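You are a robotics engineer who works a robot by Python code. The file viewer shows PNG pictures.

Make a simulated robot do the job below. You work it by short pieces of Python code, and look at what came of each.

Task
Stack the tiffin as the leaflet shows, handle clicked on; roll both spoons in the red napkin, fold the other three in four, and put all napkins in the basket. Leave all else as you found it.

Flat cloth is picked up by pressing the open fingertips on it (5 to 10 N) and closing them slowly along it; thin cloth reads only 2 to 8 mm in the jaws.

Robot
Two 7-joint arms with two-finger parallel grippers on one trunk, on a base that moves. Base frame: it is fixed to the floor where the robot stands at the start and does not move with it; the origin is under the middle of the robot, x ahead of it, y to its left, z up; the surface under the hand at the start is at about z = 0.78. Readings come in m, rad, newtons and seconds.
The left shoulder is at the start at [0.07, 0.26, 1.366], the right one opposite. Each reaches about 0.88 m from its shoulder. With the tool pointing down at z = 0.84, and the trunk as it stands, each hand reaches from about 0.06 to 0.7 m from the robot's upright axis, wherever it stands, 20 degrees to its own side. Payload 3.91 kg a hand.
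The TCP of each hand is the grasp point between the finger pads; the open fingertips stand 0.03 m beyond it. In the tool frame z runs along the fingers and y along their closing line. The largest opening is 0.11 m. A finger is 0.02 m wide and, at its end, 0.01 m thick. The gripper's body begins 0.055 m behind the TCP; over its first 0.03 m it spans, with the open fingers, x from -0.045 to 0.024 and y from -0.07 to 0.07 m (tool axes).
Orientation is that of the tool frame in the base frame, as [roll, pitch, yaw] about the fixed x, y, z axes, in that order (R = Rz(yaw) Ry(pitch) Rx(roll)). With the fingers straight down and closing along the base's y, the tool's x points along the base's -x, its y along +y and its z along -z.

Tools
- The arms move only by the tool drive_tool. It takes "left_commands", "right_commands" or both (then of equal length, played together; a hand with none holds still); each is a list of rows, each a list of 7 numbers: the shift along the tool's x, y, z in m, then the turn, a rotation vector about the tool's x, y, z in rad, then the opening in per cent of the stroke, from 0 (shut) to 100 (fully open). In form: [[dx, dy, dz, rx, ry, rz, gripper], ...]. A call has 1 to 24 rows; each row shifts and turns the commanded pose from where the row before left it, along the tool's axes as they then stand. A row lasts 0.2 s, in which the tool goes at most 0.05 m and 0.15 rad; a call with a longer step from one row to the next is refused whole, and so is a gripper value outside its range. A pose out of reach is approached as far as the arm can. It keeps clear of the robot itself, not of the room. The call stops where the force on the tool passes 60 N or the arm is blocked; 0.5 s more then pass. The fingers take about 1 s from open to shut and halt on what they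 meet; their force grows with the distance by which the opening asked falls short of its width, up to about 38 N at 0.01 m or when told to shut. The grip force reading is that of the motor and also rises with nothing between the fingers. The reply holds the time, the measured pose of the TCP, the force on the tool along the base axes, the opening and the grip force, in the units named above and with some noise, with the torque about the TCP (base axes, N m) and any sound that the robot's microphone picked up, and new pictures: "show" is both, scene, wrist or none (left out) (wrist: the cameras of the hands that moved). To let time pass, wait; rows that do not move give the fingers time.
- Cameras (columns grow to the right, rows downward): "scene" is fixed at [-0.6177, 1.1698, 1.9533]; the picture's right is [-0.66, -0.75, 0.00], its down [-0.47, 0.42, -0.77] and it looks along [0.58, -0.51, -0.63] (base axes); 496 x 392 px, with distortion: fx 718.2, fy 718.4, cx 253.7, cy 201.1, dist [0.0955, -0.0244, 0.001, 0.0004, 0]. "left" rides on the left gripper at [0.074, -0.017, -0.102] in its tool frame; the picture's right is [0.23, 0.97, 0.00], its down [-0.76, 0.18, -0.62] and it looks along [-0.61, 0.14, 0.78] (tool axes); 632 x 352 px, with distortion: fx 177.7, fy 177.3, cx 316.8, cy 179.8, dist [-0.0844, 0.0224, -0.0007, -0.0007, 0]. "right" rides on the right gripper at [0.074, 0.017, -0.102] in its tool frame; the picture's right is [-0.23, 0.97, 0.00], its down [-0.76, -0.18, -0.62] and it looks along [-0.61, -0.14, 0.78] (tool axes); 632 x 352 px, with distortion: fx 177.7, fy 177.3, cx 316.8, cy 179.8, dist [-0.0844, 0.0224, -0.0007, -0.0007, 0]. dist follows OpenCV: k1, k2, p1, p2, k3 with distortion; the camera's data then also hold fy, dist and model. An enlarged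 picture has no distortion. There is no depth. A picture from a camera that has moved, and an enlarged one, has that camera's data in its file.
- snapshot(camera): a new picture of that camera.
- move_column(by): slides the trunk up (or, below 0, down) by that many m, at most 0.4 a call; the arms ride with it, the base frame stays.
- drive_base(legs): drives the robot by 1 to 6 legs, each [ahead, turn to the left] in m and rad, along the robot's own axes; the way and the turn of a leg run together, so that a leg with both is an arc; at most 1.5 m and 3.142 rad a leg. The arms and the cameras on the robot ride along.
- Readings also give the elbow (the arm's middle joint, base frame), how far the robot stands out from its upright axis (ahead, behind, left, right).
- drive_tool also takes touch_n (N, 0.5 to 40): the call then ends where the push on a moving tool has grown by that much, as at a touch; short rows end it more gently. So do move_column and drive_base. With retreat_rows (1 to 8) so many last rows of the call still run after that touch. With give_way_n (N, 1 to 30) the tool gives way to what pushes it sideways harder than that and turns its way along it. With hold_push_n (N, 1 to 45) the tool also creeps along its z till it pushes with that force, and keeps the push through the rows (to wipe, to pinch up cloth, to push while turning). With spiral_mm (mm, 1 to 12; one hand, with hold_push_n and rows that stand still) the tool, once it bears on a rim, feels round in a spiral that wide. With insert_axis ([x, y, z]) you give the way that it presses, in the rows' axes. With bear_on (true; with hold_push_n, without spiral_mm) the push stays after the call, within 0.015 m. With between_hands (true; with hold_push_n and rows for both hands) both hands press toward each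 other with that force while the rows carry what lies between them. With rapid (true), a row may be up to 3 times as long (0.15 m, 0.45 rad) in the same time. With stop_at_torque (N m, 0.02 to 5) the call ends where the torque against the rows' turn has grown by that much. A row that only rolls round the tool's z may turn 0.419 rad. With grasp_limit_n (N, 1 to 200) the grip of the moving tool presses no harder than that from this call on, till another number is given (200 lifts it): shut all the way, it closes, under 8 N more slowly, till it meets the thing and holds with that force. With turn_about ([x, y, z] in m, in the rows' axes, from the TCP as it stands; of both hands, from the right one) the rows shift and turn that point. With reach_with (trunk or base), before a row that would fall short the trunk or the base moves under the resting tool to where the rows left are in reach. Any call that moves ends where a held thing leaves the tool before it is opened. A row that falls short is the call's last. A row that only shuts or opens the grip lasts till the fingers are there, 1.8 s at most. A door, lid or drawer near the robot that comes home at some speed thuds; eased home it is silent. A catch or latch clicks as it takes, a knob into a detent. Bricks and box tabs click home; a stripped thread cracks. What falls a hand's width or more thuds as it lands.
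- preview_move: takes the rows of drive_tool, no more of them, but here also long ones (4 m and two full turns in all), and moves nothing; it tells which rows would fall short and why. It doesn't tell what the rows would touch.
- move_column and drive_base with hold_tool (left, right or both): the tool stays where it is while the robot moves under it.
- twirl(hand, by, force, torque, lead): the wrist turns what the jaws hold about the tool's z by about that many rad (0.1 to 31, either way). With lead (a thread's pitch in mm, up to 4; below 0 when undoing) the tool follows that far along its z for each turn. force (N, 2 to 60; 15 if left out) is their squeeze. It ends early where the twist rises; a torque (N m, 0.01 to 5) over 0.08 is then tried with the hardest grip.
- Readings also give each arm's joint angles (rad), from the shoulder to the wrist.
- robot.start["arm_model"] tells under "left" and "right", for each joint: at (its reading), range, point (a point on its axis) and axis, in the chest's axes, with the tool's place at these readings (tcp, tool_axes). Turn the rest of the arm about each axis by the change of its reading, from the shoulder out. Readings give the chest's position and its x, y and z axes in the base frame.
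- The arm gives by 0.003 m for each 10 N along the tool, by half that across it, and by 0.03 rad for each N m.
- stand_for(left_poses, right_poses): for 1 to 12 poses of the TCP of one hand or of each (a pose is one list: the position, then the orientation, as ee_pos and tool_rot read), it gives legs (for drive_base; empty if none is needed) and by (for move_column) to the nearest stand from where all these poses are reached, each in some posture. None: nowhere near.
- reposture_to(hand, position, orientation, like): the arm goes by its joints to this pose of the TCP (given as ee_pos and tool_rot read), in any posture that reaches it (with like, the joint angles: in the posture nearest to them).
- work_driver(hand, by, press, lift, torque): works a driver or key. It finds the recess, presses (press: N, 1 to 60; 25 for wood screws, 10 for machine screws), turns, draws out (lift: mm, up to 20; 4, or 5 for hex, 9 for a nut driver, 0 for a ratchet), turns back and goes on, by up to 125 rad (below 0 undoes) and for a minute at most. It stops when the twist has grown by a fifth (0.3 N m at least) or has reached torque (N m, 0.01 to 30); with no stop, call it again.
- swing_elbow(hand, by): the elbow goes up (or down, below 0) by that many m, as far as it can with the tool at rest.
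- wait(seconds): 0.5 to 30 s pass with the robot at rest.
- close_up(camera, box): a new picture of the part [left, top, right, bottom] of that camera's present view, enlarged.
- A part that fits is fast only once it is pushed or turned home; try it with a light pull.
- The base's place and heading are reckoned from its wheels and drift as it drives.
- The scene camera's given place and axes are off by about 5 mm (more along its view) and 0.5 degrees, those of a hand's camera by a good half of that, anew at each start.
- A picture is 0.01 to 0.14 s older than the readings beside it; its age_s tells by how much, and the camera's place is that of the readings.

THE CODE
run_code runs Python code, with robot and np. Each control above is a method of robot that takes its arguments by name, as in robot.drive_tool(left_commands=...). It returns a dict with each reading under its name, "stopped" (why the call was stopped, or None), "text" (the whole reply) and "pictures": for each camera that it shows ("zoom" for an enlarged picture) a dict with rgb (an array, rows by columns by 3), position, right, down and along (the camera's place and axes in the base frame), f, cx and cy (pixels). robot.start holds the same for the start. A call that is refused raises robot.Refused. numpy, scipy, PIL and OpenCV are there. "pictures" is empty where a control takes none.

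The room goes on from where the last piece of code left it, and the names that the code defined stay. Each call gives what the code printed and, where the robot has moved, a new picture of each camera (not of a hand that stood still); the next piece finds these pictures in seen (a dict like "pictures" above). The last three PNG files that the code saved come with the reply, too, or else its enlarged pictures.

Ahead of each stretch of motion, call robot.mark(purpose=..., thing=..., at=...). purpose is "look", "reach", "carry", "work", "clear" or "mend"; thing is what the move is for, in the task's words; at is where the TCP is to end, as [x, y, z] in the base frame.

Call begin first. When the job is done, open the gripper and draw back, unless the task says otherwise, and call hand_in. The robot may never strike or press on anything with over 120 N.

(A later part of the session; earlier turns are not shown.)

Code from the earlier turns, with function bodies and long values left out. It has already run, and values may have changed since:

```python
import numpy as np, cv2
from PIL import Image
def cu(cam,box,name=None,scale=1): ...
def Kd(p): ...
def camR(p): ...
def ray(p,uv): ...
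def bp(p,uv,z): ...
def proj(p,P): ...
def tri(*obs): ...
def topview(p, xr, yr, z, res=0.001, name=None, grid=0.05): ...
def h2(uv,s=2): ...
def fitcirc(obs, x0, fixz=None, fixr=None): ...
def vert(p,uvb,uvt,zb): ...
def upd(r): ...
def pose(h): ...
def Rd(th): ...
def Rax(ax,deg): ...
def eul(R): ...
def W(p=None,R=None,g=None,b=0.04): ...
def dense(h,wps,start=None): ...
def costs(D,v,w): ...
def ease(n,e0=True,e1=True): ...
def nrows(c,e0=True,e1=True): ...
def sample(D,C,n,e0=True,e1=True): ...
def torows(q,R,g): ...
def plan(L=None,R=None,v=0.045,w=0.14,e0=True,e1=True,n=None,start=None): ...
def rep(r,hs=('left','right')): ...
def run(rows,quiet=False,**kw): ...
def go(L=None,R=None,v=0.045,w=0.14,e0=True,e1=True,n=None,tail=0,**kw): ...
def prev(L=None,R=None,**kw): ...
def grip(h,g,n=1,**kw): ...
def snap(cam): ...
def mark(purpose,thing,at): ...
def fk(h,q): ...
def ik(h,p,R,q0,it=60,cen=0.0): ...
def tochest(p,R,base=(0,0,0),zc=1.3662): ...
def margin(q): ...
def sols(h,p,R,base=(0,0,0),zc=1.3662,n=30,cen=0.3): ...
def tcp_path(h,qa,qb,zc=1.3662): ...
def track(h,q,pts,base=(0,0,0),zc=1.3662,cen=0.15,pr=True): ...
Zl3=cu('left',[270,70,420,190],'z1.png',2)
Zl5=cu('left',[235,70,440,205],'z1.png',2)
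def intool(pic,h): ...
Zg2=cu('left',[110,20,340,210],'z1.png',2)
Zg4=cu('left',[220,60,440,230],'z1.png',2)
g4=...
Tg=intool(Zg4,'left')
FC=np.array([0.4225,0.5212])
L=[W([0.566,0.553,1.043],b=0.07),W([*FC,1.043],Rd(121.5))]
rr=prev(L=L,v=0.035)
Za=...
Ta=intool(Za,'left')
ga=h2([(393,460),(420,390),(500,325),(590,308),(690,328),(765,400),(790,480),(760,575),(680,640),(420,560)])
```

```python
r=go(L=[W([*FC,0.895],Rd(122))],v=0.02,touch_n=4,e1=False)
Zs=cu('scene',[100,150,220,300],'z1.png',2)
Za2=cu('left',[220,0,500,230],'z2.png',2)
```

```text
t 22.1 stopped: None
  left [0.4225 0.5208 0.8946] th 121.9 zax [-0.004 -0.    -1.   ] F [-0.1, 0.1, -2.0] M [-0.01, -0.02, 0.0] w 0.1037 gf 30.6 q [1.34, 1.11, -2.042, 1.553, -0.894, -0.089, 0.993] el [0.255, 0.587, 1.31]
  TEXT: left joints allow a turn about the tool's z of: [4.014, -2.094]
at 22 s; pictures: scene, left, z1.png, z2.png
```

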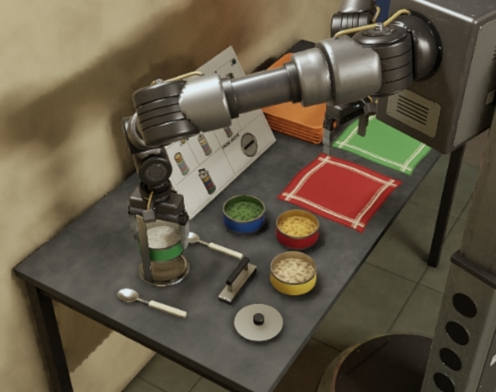

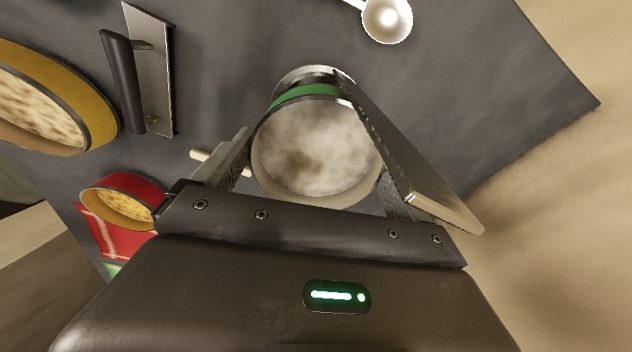

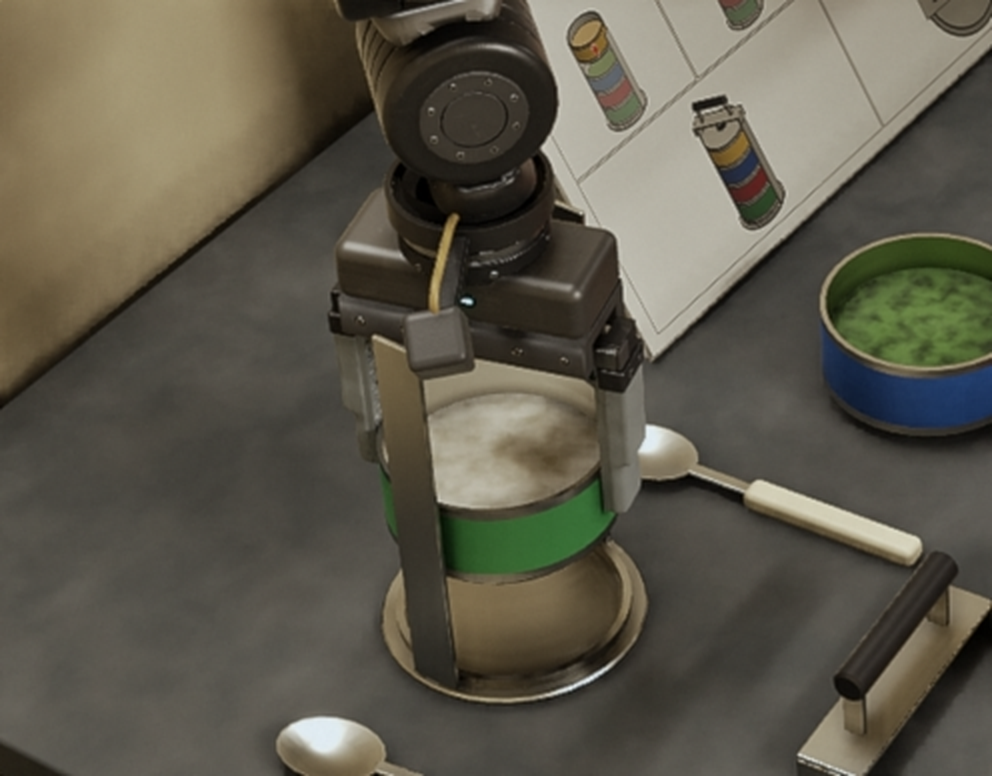

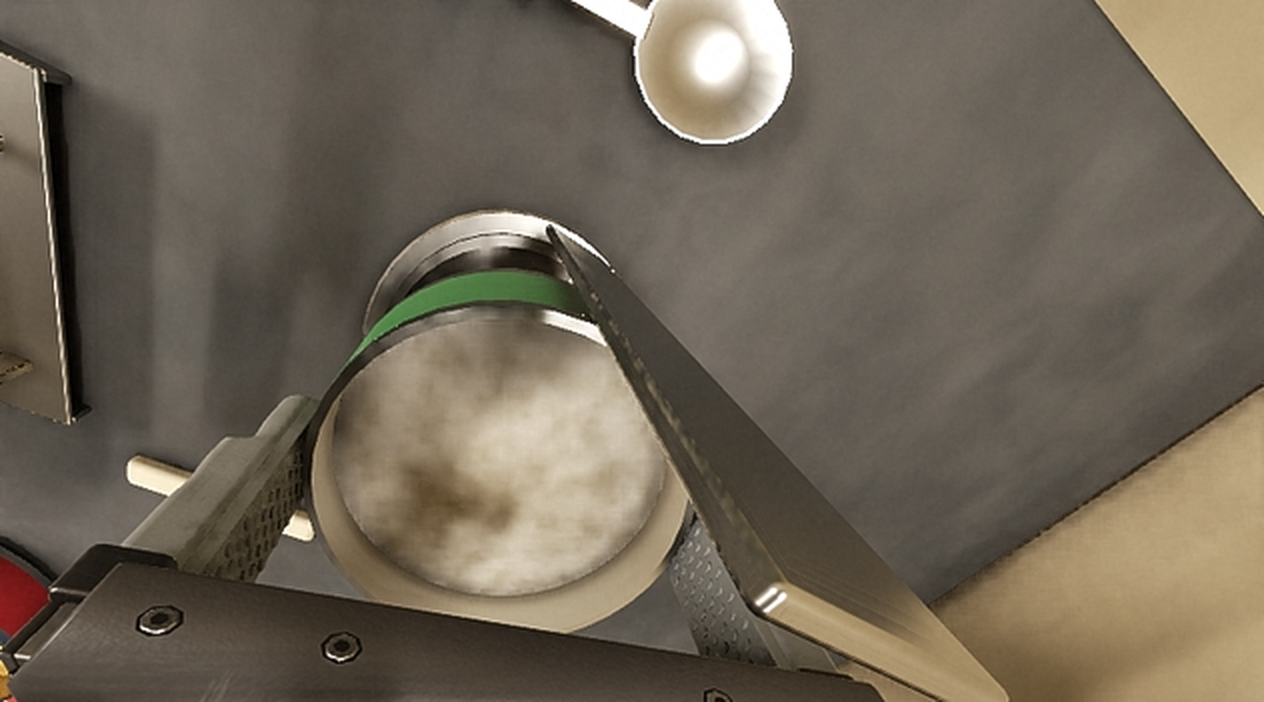

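```python
Ta2=intool(Za2,'left')
p,R=pose('left')
ba=h2([(364,325),(385,268),(440,222),(500,209),(560,225),(613,270)])
print(fitcirc([(Ta2,ba)],[0,0,0.11,0.059],fixz=p[2]-0.780,fixr=0.0593))
print(bp(Ta2,h2([(549,227)]),p[2]-0.783), bp(Ta2,h2([(765,598)]),p[2]-0.974))
r=go(L=[W([*FC,0.830],Rd(122))],v=0.01,touch_n=4,e0=False)
Zs=cu('scene',[110,190,210,300],'z1.png',2)
```

```text
(array([ 0.0005, -0.0002,  0.1146,  0.0593]), np.float64(0.0006433924683164893))
[0.0574 0.0049 0.1116] [ 0.057   0.0039 -0.0794]
t 25.3 stopped: stopped in row 8 (left hand): the force on the tool changed by as much as was asked; the commanded pose now lies on the row's line, as far along as the tool got
  left [0.4229 0.5211 0.8385] th 122.4 zax [ 0.006 -0.002 -1.   ] F [0.1, 0.2, -2.1] M [-0.03, 0.0, 0.0] w 0.1037 gf 30.6 q [1.194, 1.033, -2.032, 1.41, -0.761, -0.077, 0.958] el [0.267, 0.571, 1.275]
  TEXT: left joints allow a turn about the tool's z of: [4.014, -2.269] | stopped in row 8 (left hand): the force on the tool changed by as much as was asked; the commanded pose now lies on the row's line, as far along as the tool got
at 25 s; pictures: scene, left, z1.png
```

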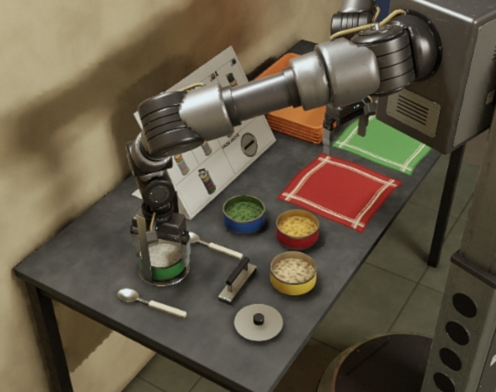

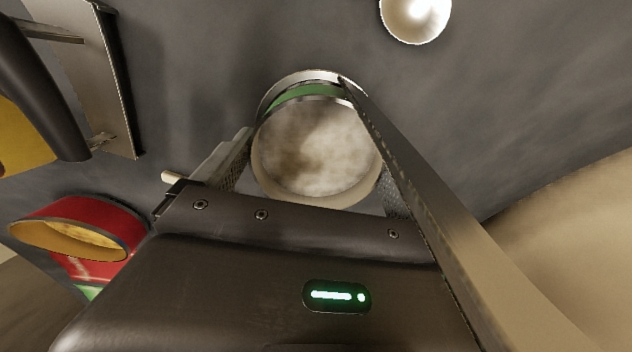

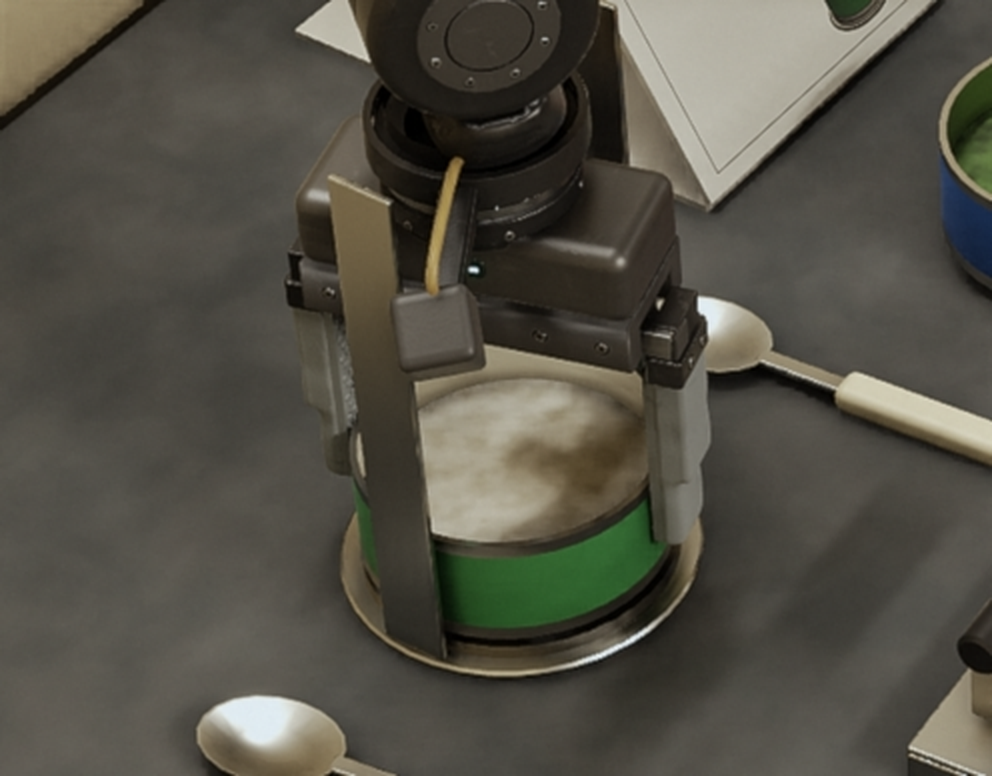

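```python
r=run({'left':[[0,0,0.0016,0,0,0,0],[0,0,0,0,0,0,0],[0,0,0,0,0,0,0]]})
Zs=cu('scene',[130,235,200,295],'z1.png',2)
Za=cu('left',[250,55,390,135],'z2.png',2)
```

```text
t 25.9 stopped: None
  left [0.423  0.5211 0.8385] th 122.4 zax [ 0.005 -0.001 -1.   ] F [0.1, 0.1, 0.6] M [-0.09, 0.11, 0.01] w 0.1037 gf 30.8 q [1.194, 1.031, -2.032, 1.407, -0.761, -0.073, 0.956] el [0.268, 0.571, 1.275]
  TEXT: left joints allow a turn about the tool's z of: [4.014, -2.269]
at 26 s; pictures: scene, z1.png, z2.png
```

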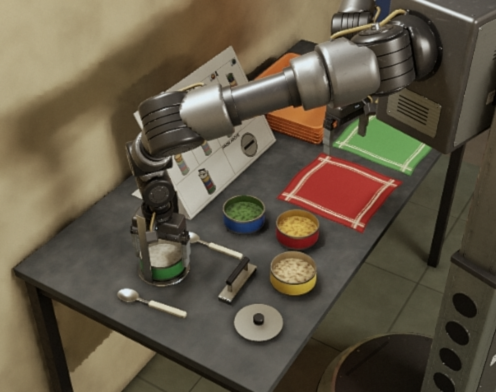

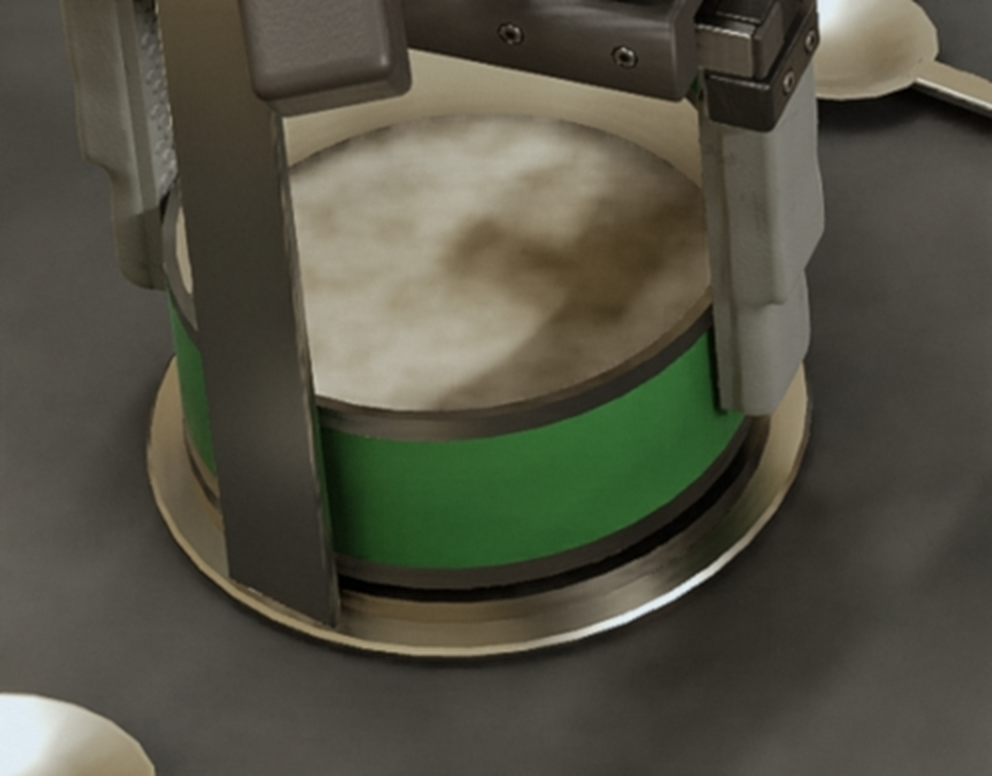

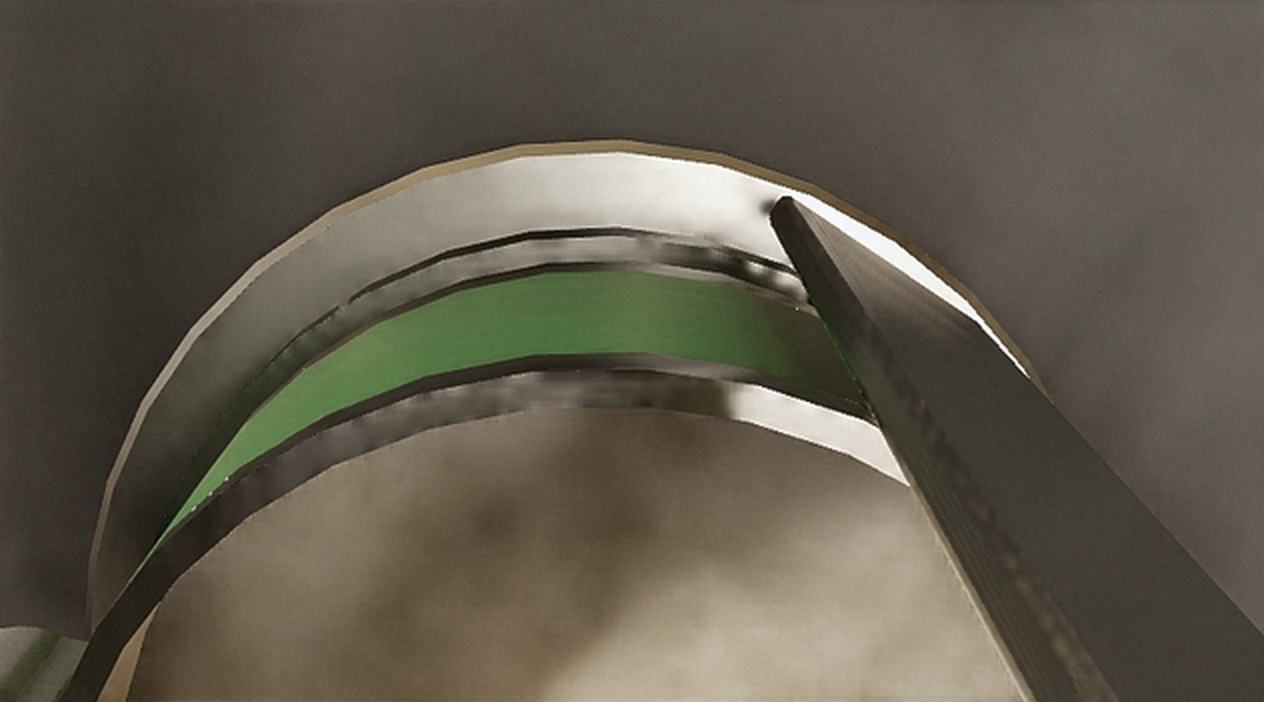

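```python
T=intool(Za,'left'); p,R=pose('left')
def rad(T,pts,z,c=(0,0.0008)):
    P=bp(T,h2(pts),z).reshape(-1,3); return np.round(np.hypot(P[:,0]-c[0],P[:,1]-c[1])*1000,1),np.round(np.degrees(np.arctan2(P[:,1],P[:,0])))
print('base out',rad(T,[(88,585),(133,412),(252,265),(410,170),(615,139),(810,186),(980,312)],0.058))
print('ring out',rad(T,[(270,365),(352,300),(440,255),(530,233),(620,228),(715,243),(795,272)],0.053))
print('tin bot',rad(T,[(255,410),(375,325),(460,288),(545,267),(635,263),(730,278),(805,303)],0.049))
print('rim',rad(T,[(150,570),(310,440),(450,385),(560,370),(660,370),(745,383),(875,425)],0.010))
print('strap',rad(T,[(785,200),(980,322)],0.056))
# ring from the earlier picture
ro=h2([(272,195),(280,160),(600,205),(650,290),(655,350),(630,420),(545,460),(430,430),(300,300)])
ri=h2([(292,190),(545,180),(615,265),(636,340),(610,415),(545,445),(440,418),(320,310)])
for z in (0.783,0.786): print(fitcirc([(Zg2,ro)],[0.42,0.52,z,0.05],fixz=z),fitcirc([(Zg2,ri)],[0.42,0.52,z,0.05],fixz=z))
Image.fromarray(cv2.resize(topview(Zg2,(0.35,0.495),(0.45,0.595),0.784,0.0002,None,0.01),None,fx=1.3,fy=1.3)).save('z1.png')
```

```text
base out (array([60.8, 61.4, 61. , 61. , 60.6, 59.9, 59.1]), array([-85., -66., -47., -30., -12.,   6.,  26.]))
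ring out (array([53.8, 53.9, 54.2, 54.1, 54. , 53.7, 53.4]), array([-51., -40., -29., -20., -11.,  -2.,   7.]))
tin bot (array([52.1, 51.5, 51.6, 51.8, 51.8, 51.8, 51.9]), array([-54., -38., -28., -19., -10.,   0.,   9.]))
rim (array([51.3, 51.5, 51.6, 51.5, 51.5, 51.4, 51.5]), array([-56., -38., -25., -16.,  -8.,  -1.,  10.]))
strap (array([58.3, 58.5]), array([ 4., 26.]))
(array([0.424 , 0.5219, 0.783 , 0.0534]), np.float64(0.0028417264595845954)) (array([0.4225, 0.5218, 0.783 , 0.048 ]), np.float64(0.0017152903175530684))
(array([0.4251, 0.524 , 0.786 , 0.0526]), np.float64(0.0027997923516107845)) (array([0.4236, 0.5239, 0.786 , 0.0473]), np.float64(0.0016899796298828276))
at 26 s; pictures: z1.png
```

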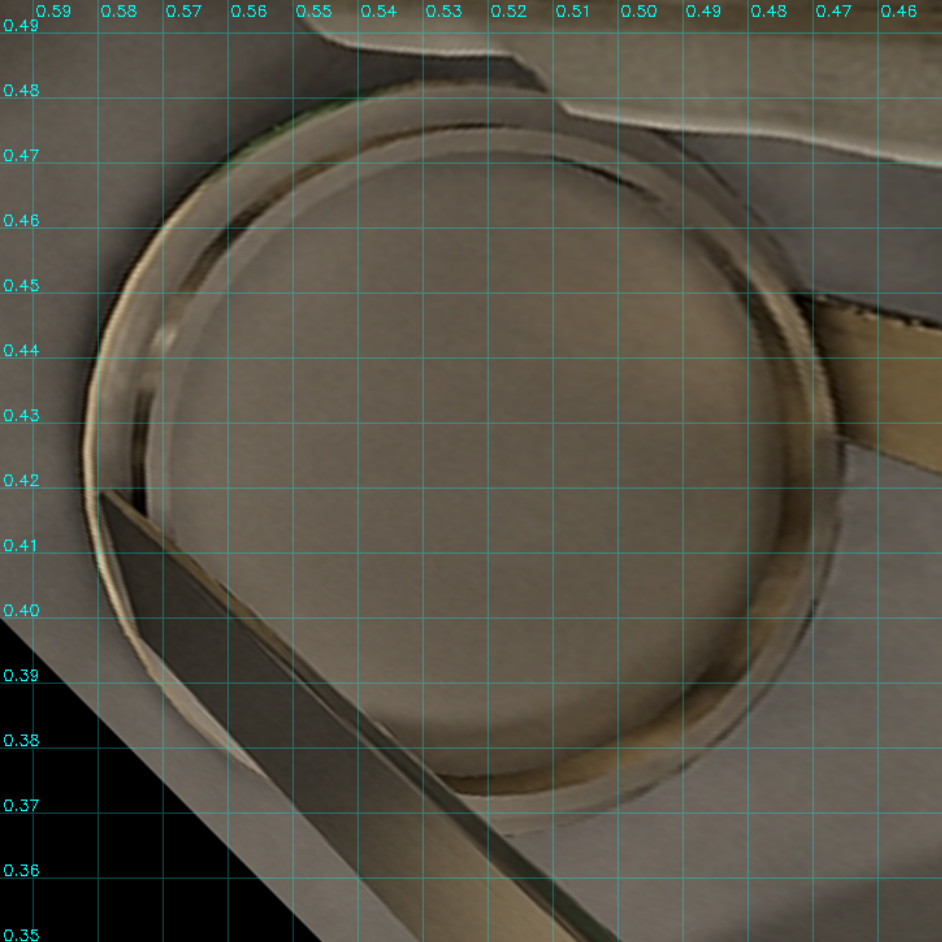

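```python
mark('clear','green tin',[*FC,1.02])
r=grip('left',100,quiet=True)
p,R=pose('left')
RED=np.array([0.2938,0.2145])
L=[W([p[0],p[1],1.025],b=0.035),W([0.345,0.37,1.015],Rd(121.5),b=0.08),W([*RED,0.95],b=0.05),W([*RED,0.872])]
rr=prev(L=L)
if 'fall short' not in rr['text']:
    rows=plan(L=L); 
    mark('reach','red tin',[*RED,0.834])
    r=run(rows)
    Zg1=cu('left',[220,60,440,230],'z1.png',2)
    Zs=cu('scene',[120,225,210,295],'z2.png',2)
```

```text
15 rows; every row is in reach
t 30.0 stopped: None
  left [0.2932 0.2148 0.8715] th 121.5 zax [ 0.006  0.001 -1.   ] F [0.0, 0.0, 0.4] M [0.0, -0.01, 0.0] w 0.1102 gf 0.1 q [1.162, 0.52, -2.08, 2.147, -1.133, -0.682, 2.115] el [0.377, 0.425, 1.218]
  TEXT: left joints allow a turn about the tool's z of: [5.061, -0.873]
at 30 s; pictures: scene, left, z1.png, z2.png
```

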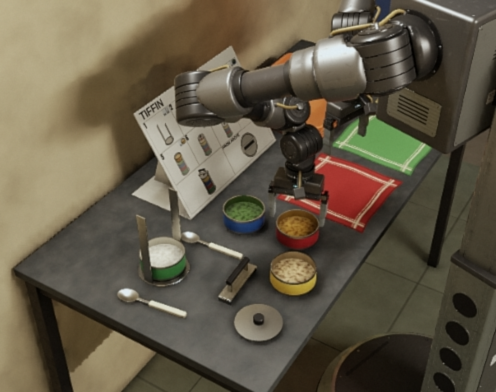

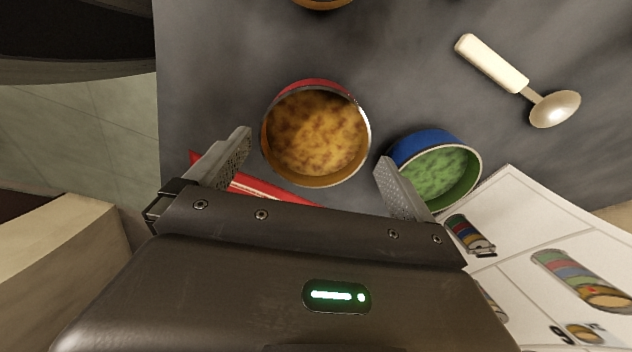

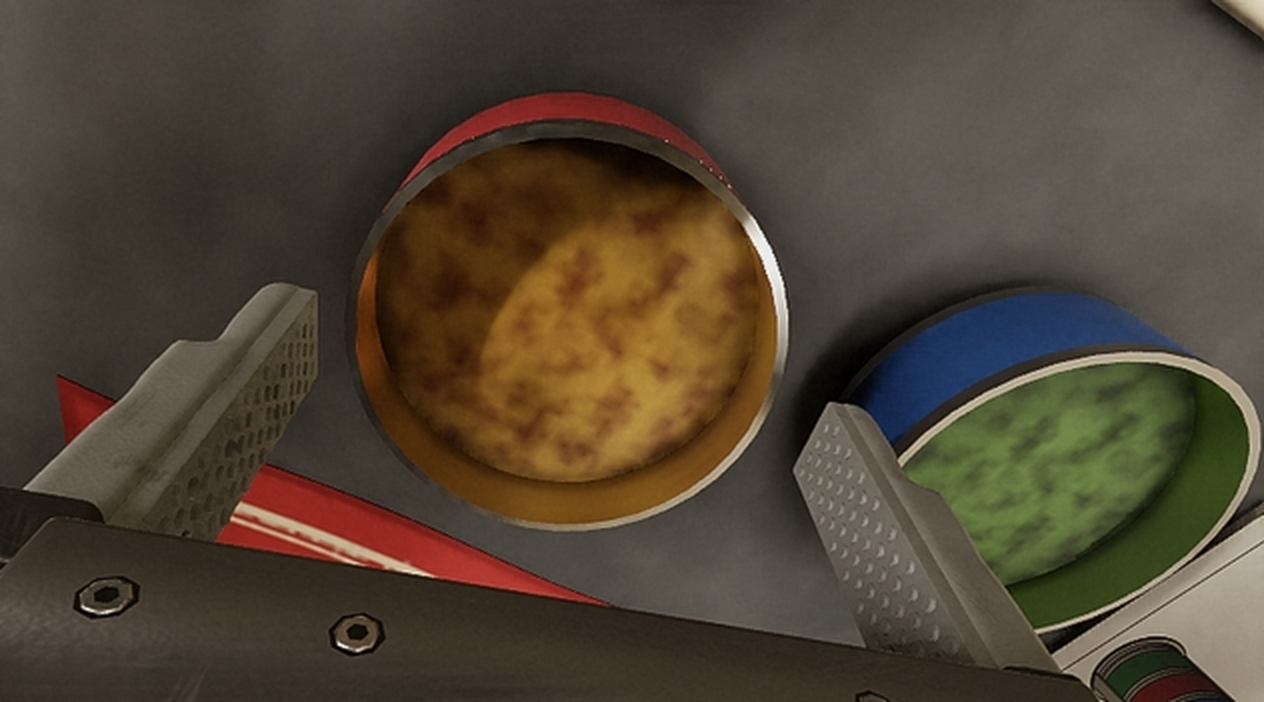

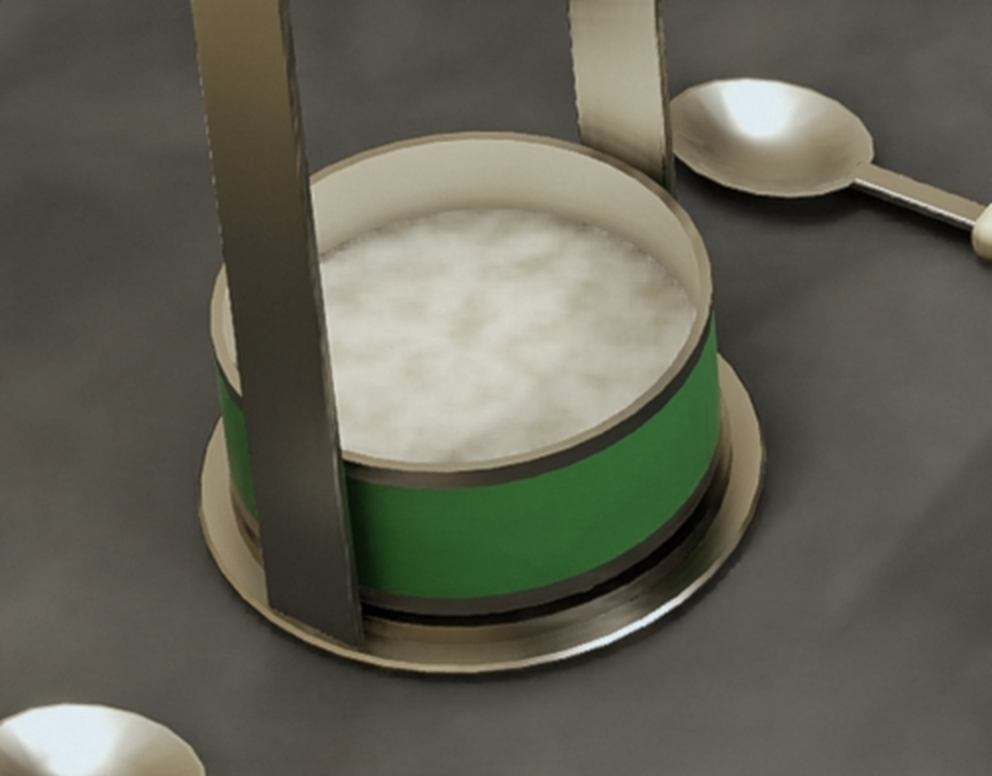

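```python
def tin_offset(Z,pts):
    T=intool(Z,'left'); q,e=fitcirc([(T,h2(pts))],[0,0,0.047,0.052],fixr=0.052); print('rim in tool',q,e); return q
q=tin_offset(Zg1,[(345,320),(365,240),(430,163),(560,120),(680,150),(760,220),(791,320),(760,425),(680,502),(570,532),(460,505),(380,430)])
def pick_tin(q,name):
    p,R=pose('left'); c=p+R@np.array([q[0]+0.0005,q[1]+0.0002,q[2]])
    tg=[c[0],c[1],0.834]; print('tg',tg)
    mark('reach',name,tg)
    r=go(L=[W(tg,Rd(121.5))],touch_n=4)
    if r['stopped']: return False
    r=grip('left',0,grasp_limit_n=30)
    return r['left_gripper_width']>0.1
if pick_tin(q,'red tin'):
    p,R=pose('left')
    mark('carry','red tin',[*FC,0.88])
    L=[W([p[0],p[1],0.93],b=0.04),W([0.315,0.38,1.043],b=0.07),W([0.345,0.47,1.043],b=0.05),W([*FC,1.043],Rd(122))]
    rr=prev(L=L,v=0.038)
    if 'fall short' not in rr['text']:
        r=go(L=L,v=0.038,tail=1)
        Za=cu('left',[240,50,400,215],'z1.png',2)
```

```text
rim in tool [-0.0015 -0.001   0.0467  0.052 ] 0.0006826649169373727
tg [np.float64(0.29331968894781296), np.float64(0.21355784494452124), 0.834]
t 32.1 stopped: None
  left [0.2933 0.2141 0.8338] th 121.4 zax [-0.008  0.001 -1.   ] F [0.0, 0.4, 0.5] M [-0.06, -0.01, 0.0] w 0.1102 gf 0.1 q [1.079, 0.527, -2.072, 2.019, -1.038, -0.689, 1.96] el [0.363, 0.427, 1.194]
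  TEXT: left joints allow a turn about the tool's z of: [5.061, -1.047]
t 33.6 stopped: None
  left [0.293  0.2134 0.8341] th 121.4 zax [-0.008  0.001 -1.   ] F [-0.2, 0.4, 0.5] M [-0.05, -0.03, -0.01] w 0.1033 gf 29.4 q [1.079, 0.525, -2.072, 2.021, -1.04, -0.689, 1.963] el [0.364, 0.426, 1.194]
  TEXT: left joints allow a turn about the tool's z of: [5.061, -1.047]
15 rows; every row is in reach
t 37.0 stopped: None
  left [0.4225 0.5216 1.0443] th 121.7 zax [ 0.003 -0.002 -1.   ] F [0.0, 0.2, -1.7] M [-0.02, 0.0, 0.0] w 0.1033 gf 29.9 q [1.735, 1.25, -2.026, 1.801, -1.264, -0.017, 1.091] el [0.216, 0.61, 1.382]
  TEXT: left joints allow a turn about the tool's z of: [4.014, -1.92]
at 37 s; pictures: scene, left, z1.png
```

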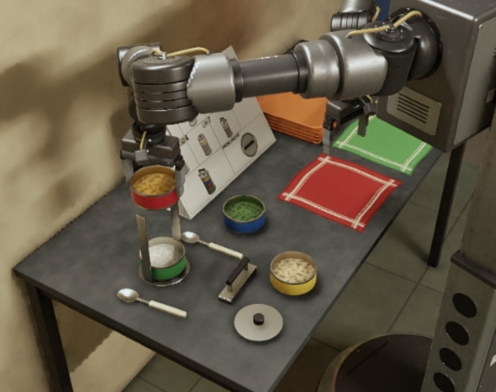

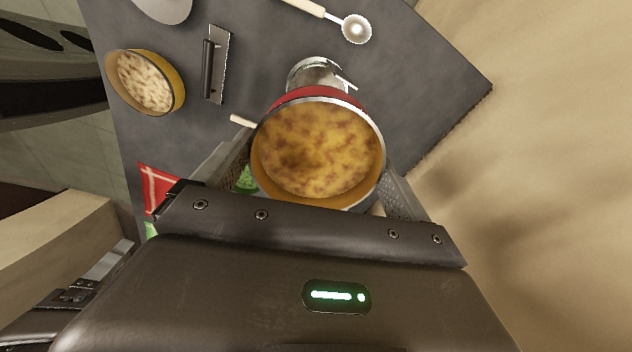

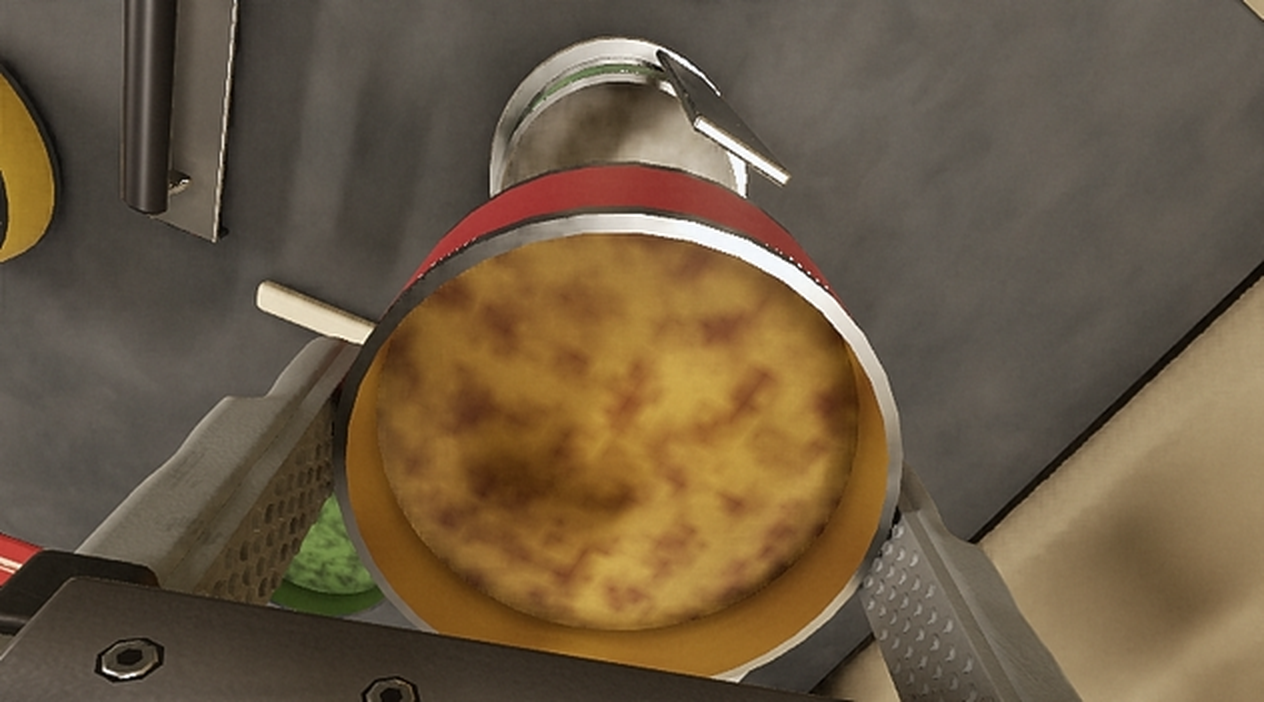

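```python
q=tin_offset(Za,[(332,450),(355,362),(430,272),(520,225),(625,212),(740,235),(835,300),(892,390),(902,460),(870,560),(800,642),(735,680),(425,628),(350,530)])
Ta=intool(Za,'left'); p,R=pose('left')
P=bp(Ta,h2([(696,122),(787,180)]),p[2]-0.974); print(P,P.mean(0))
print('strap world',bp(Za,h2([(696,122),(787,180)]),0.974))
Tg=intool(Zg4,'left'); print('green was',fitcirc([(Tg,g4)],[0,0,0.01,0.05],fixr=0.052))
```

```text
rim in tool [-0.0011  0.0008  0.0092  0.052 ] 0.0014947290538522562
[[0.0565 0.0037 0.0703]
 [0.0507 0.0259 0.0703]] [0.0536 0.0148 0.0703]
strap world [[0.3959 0.5712 0.974 ]
 [0.4179 0.5779 0.974 ]]
green was (array([-0.0002,  0.0009,  0.0099,  0.052 ]), np.float64(0.0007453687016885716))
at 37 s; pictures: none, as the robot has not moved
```

```python
def lower_tin(xy,zexp):
    p,R=pose('left')
    r=go(L=[W([xy[0],xy[1],p[2]-0.01],Rd(122),b=0.005),W([xy[0],xy[1],zexp-0.008])],v=0.012,touch_n=4,e0=False,e1=False)
    if r['stopped'] and r['left_ee_pos'][2]<zexp+0.008:
        r=run({'left':[[0,0,0.0018,0,0,0,0],[0,0,0,0,0,0,0],[0,0,0,0,0,0,0]]})
    return r
r=lower_tin([0.4222,0.522],0.8795)
Zs=cu('scene',[120,215,205,295],'z1.png',2)
```

```text
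t 44.5 stopped: stopped in row 15 (left hand): the force on the tool changed by as much as was asked; the commanded pose now lies on the row's line, as far along as the tool got
  left [0.4219 0.5222 0.8789] th 122.3 zax [-0.    -0.003 -1.   ] F [-0.1, 0.4, -1.3] M [-0.02, 0.05, -0.02] w 0.1033 gf 30.1 q [1.335, 1.082, -2.107, 1.518, -0.82, -0.073, 1.002] el [0.262, 0.582, 1.307]
  TEXT: left joints allow a turn about the tool's z of: [4.014, -2.094] | stopped in row 15 (left hand): the force on the tool changed by as much as was asked; the commanded pose now lies on the row's line, as far along as the tool got
t 45.2 stopped: None
  left [0.4217 0.5217 0.8787] th 122.3 zax [-0.003 -0.002 -1.   ] F [0.2, 0.6, 2.7] M [-0.08, 0.21, 0.0] w 0.1033 gf 30.1 q [1.332, 1.079, -2.107, 1.511, -0.82, -0.068, 1.0] el [0.263, 0.581, 1.306]
  TEXT: left joints allow a turn about the tool's z of: [4.014, -2.094]
at 45 s; pictures: scene, left, z1.png
```

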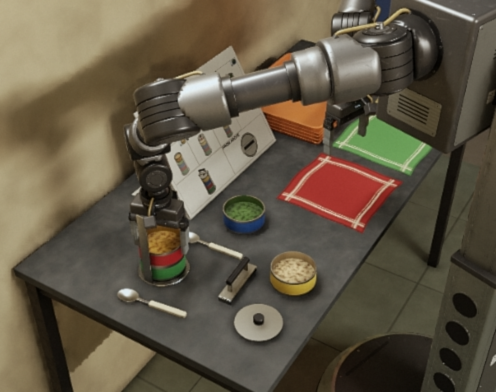

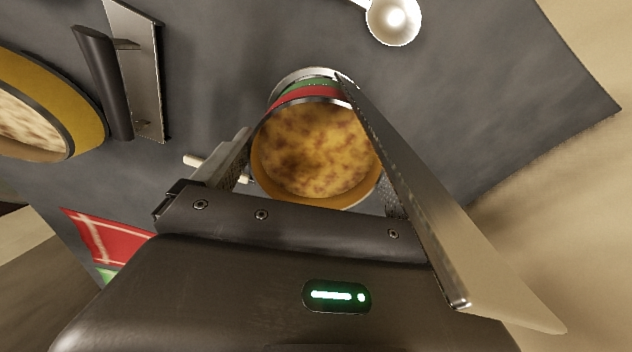

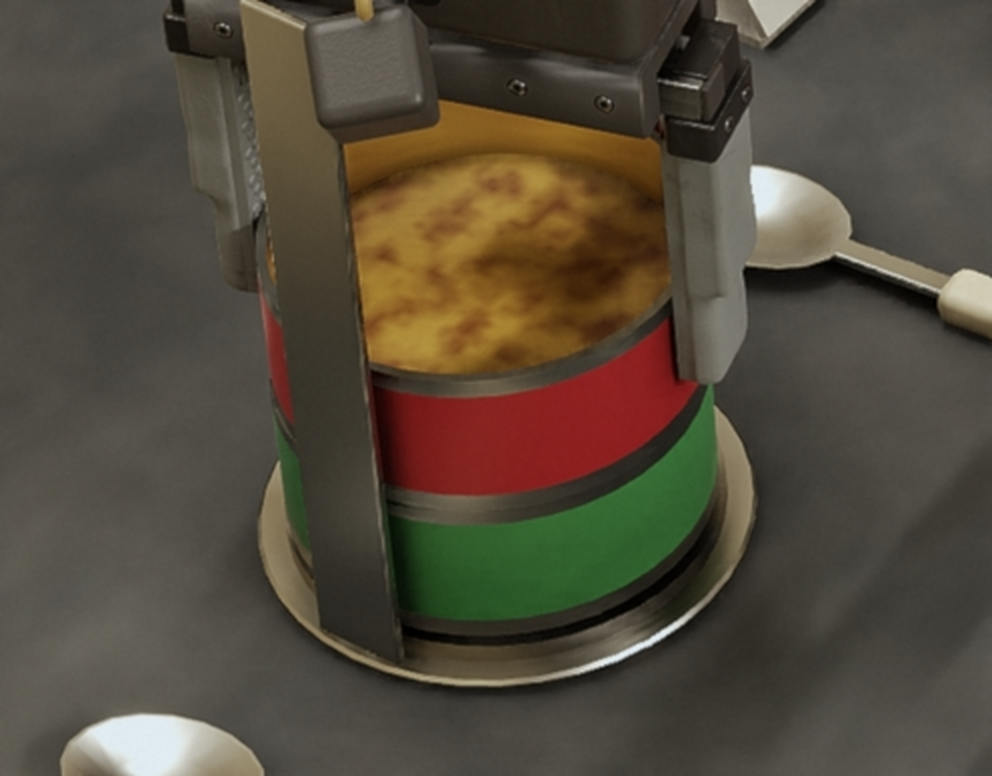

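```python
mark('clear','red tin',[*FC,1.02])
r=grip('left',100,quiet=True)
p,R=pose('left')
BLUE=np.array([0.4222,0.2738])
L=[W([p[0],p[1],1.025],b=0.035),W([0.421,0.38,1.022],Rd(121.5),b=0.06),W([*BLUE,0.97],b=0.05),W([*BLUE,0.872])]
rr=prev(L=L)
if 'fall short' not in rr['text']:
    mark('reach','blue tin',[*BLUE,0.834])
    r=go(L=L)
    Zg1=cu('left',[220,60,440,230],'z1.png',2)
```

```text
13 rows; every row is in reach
t 49.2 stopped: None
  left [0.421  0.2726 0.8693] th 121.4 zax [ 0.005  0.008 -1.   ] F [-0.1, 0.3, 0.4] M [-0.03, -0.02, 0.0] w 0.1102 gf 0.1 q [1.272, 0.642, -2.026, 1.798, -0.995, -0.377, 1.651] el [0.372, 0.464, 1.261]
  TEXT: left joints allow a turn about the tool's z of: [4.712, -1.396]
at 49 s; pictures: scene, left, z1.png
```

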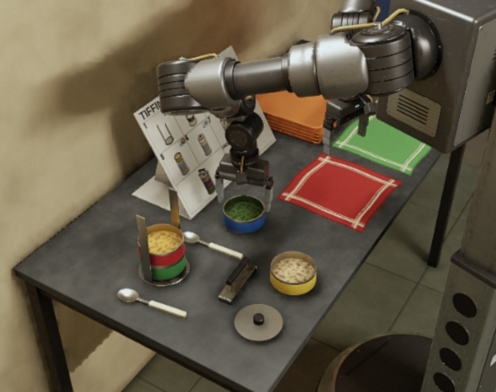

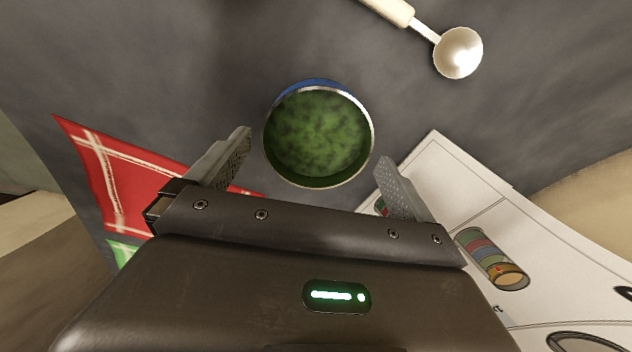

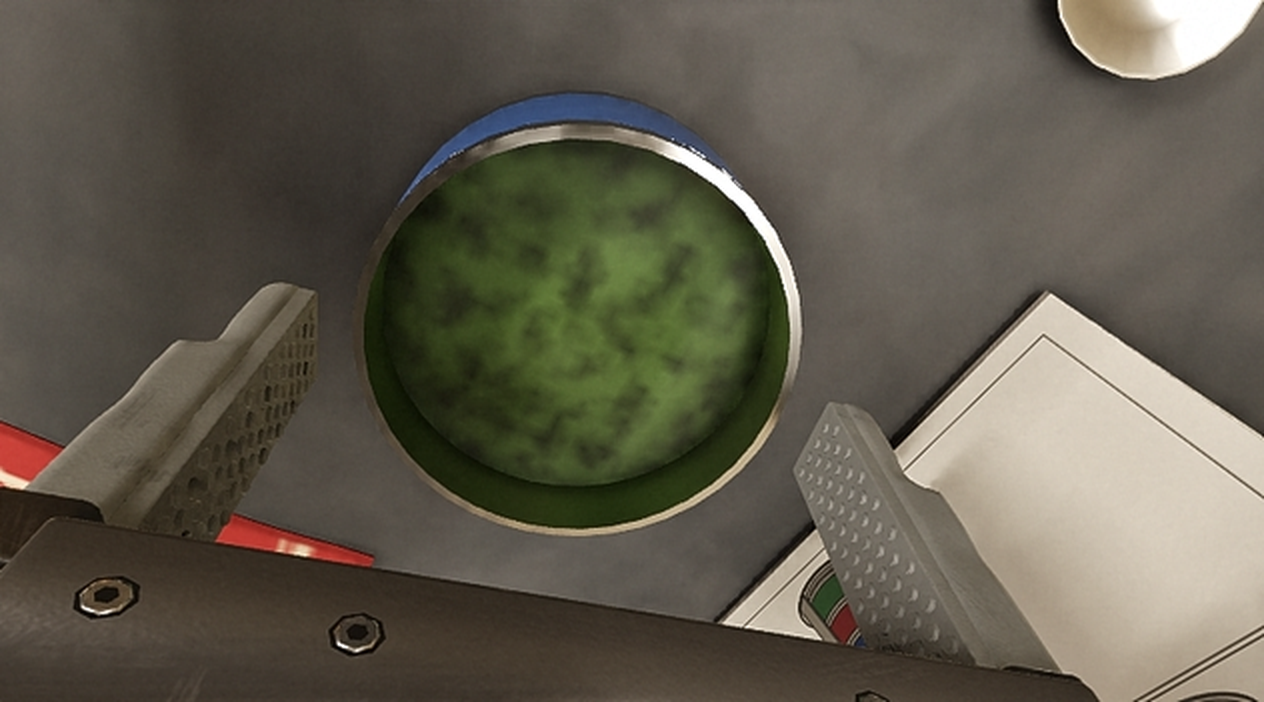

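```python
q=tin_offset(Zg1,[(353,330),(375,245),(440,167),(575,122),(690,150),(770,222),(802,325),(772,428),(690,505),(580,536),(470,508),(388,435)])
if pick_tin(q,'blue tin'):
    p,R=pose('left')
    mark('carry','blue tin',[*FC,0.92])
    L=[W([p[0],p[1],0.95],b=0.05),W([0.42,0.345,1.043],b=0.05),W([*FC,1.043],Rd(122))]
    rr=prev(L=L,v=0.038)
    if 'fall short' not in rr['text']:
        r=go(L=L,v=0.038,tail=1)
        Za=cu('left',[240,50,400,215],'z1.png',2)
```

```text
rim in tool [-0.0012  0.0013  0.0454  0.052 ] 0.0008266349007412729
tg [np.float64(0.42291060797222385), np.float64(0.2731601228512754), 0.834]
t 51.9 stopped: None
  left [0.423  0.2734 0.8334] th 121.4 zax [-0. -0. -1.] F [-0.2, 0.3, 0.3] M [-0.03, -0.02, 0.0] w 0.1102 gf 0.0 q [1.21, 0.613, -2.049, 1.684, -0.908, -0.365, 1.567] el [0.369, 0.455, 1.24]
  TEXT: left joints allow a turn about the tool's z of: [4.712, -1.571]
t 52.7 stopped: None
  left [0.4231 0.2734 0.8337] th 121.4 zax [-0. -0. -1.] F [-0.8, -0.1, 3.1] M [-0.03, -0.13, -0.02] w 0.1019 gf 30.2 q [1.21, 0.613, -2.049, 1.684, -0.908, -0.365, 1.567] el [0.369, 0.455, 1.241]
  TEXT: left joints allow a turn about the tool's z of: [4.712, -1.571]
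13 rows; every row is in reach
t 55.9 stopped: None
  left [0.4224 0.5225 1.0423] th 121.8 zax [-0.001 -0.005 -1.   ] F [-0.1, 0.2, -1.9] M [-0.01, -0.01, 0.0] w 0.1019 gf 29.7 q [1.705, 1.251, -1.984, 1.791, -1.281, -0.017, 1.082] el [0.216, 0.611, 1.377]
  TEXT: left joints allow a turn about the tool's z of: [4.014, -1.92]
at 56 s; pictures: scene, left, z1.png
```

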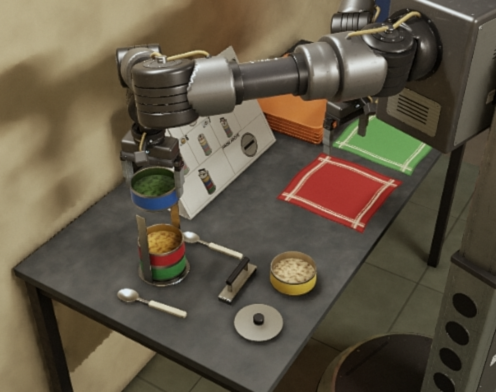

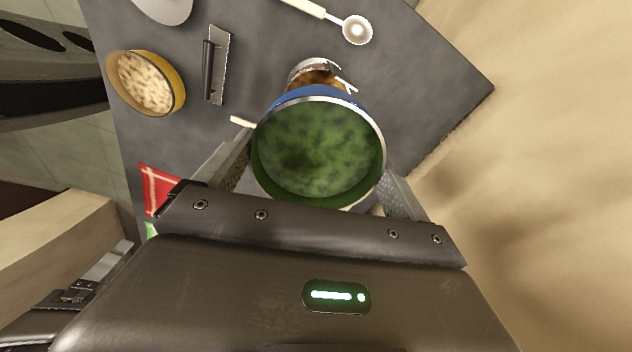

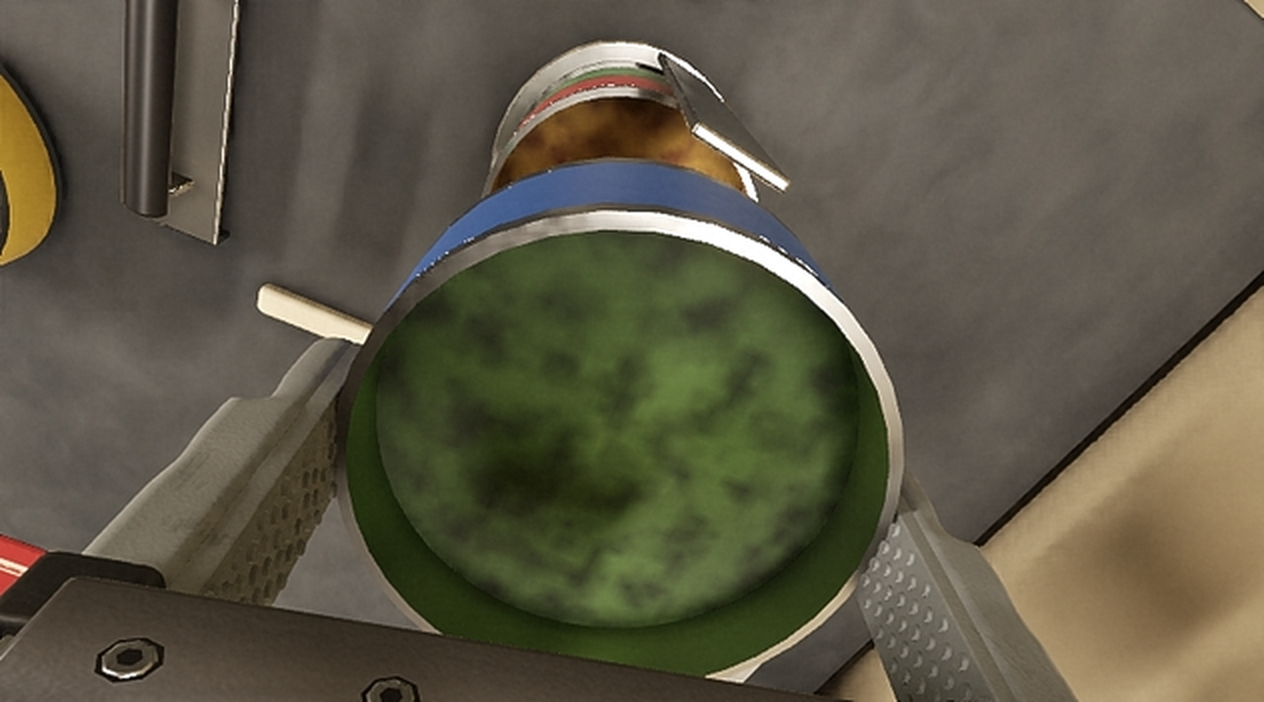

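```python
q=tin_offset(Za,[(335,450),(357,360),(432,269),(522,222),(627,209),(742,233),(837,298),(894,390),(904,460),(872,560),(800,641),(735,678),(428,628),(352,530)])
print('strap world',bp(Za,h2([(695,127),(787,187)]),0.974))
p,R=pose('left')
xy=np.array([0.4224,0.5213])-(R@np.array([q[0]+0.0002,q[1]-0.0009,0]))[:2]; print(xy)
r=lower_tin(xy,0.919)
Zs=cu('scene',[115,200,205,295],'z1.png',2)
```

```text
rim in tool [-0.0008  0.0011  0.0095  0.052 ] 0.0012627789785315674
strap world [[0.3958 0.5714 0.974 ]
 [0.4181 0.5779 0.974 ]]
[0.422  0.5217]
t 61.7 stopped: stopped in row 11 (left hand): the force on the tool changed by as much as was asked; the commanded pose now lies on the row's line, as far along as the tool got
  left [0.4219 0.5224 0.9197] th 122.3 zax [ 0.001  0.001 -1.   ] F [-0.1, 0.3, -1.2] M [-0.07, 0.07, -0.02] w 0.1019 gf 30.7 q [1.403, 1.141, -2.054, 1.604, -0.937, -0.091, 1.016] el [0.248, 0.593, 1.327]
  TEXT: left joints allow a turn about the tool's z of: [4.014, -2.094] | stopped in row 11 (left hand): the force on the tool changed by as much as was asked; the commanded pose now lies on the row's line, as far along as the tool got
t 62.3 stopped: None
  left [0.4219 0.5215 0.9196] th 122.2 zax [ 0.001  0.    -1.   ] F [-0.1, 1.3, 2.8] M [-0.11, 0.14, -0.03] w 0.1019 gf 29.5 q [1.401, 1.138, -2.053, 1.6, -0.935, -0.089, 1.014] el [0.248, 0.592, 1.327]
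  TEXT: left joints allow a turn about the tool's z of: [4.014, -2.094]
at 62 s; pictures: scene, left, z1.png
```

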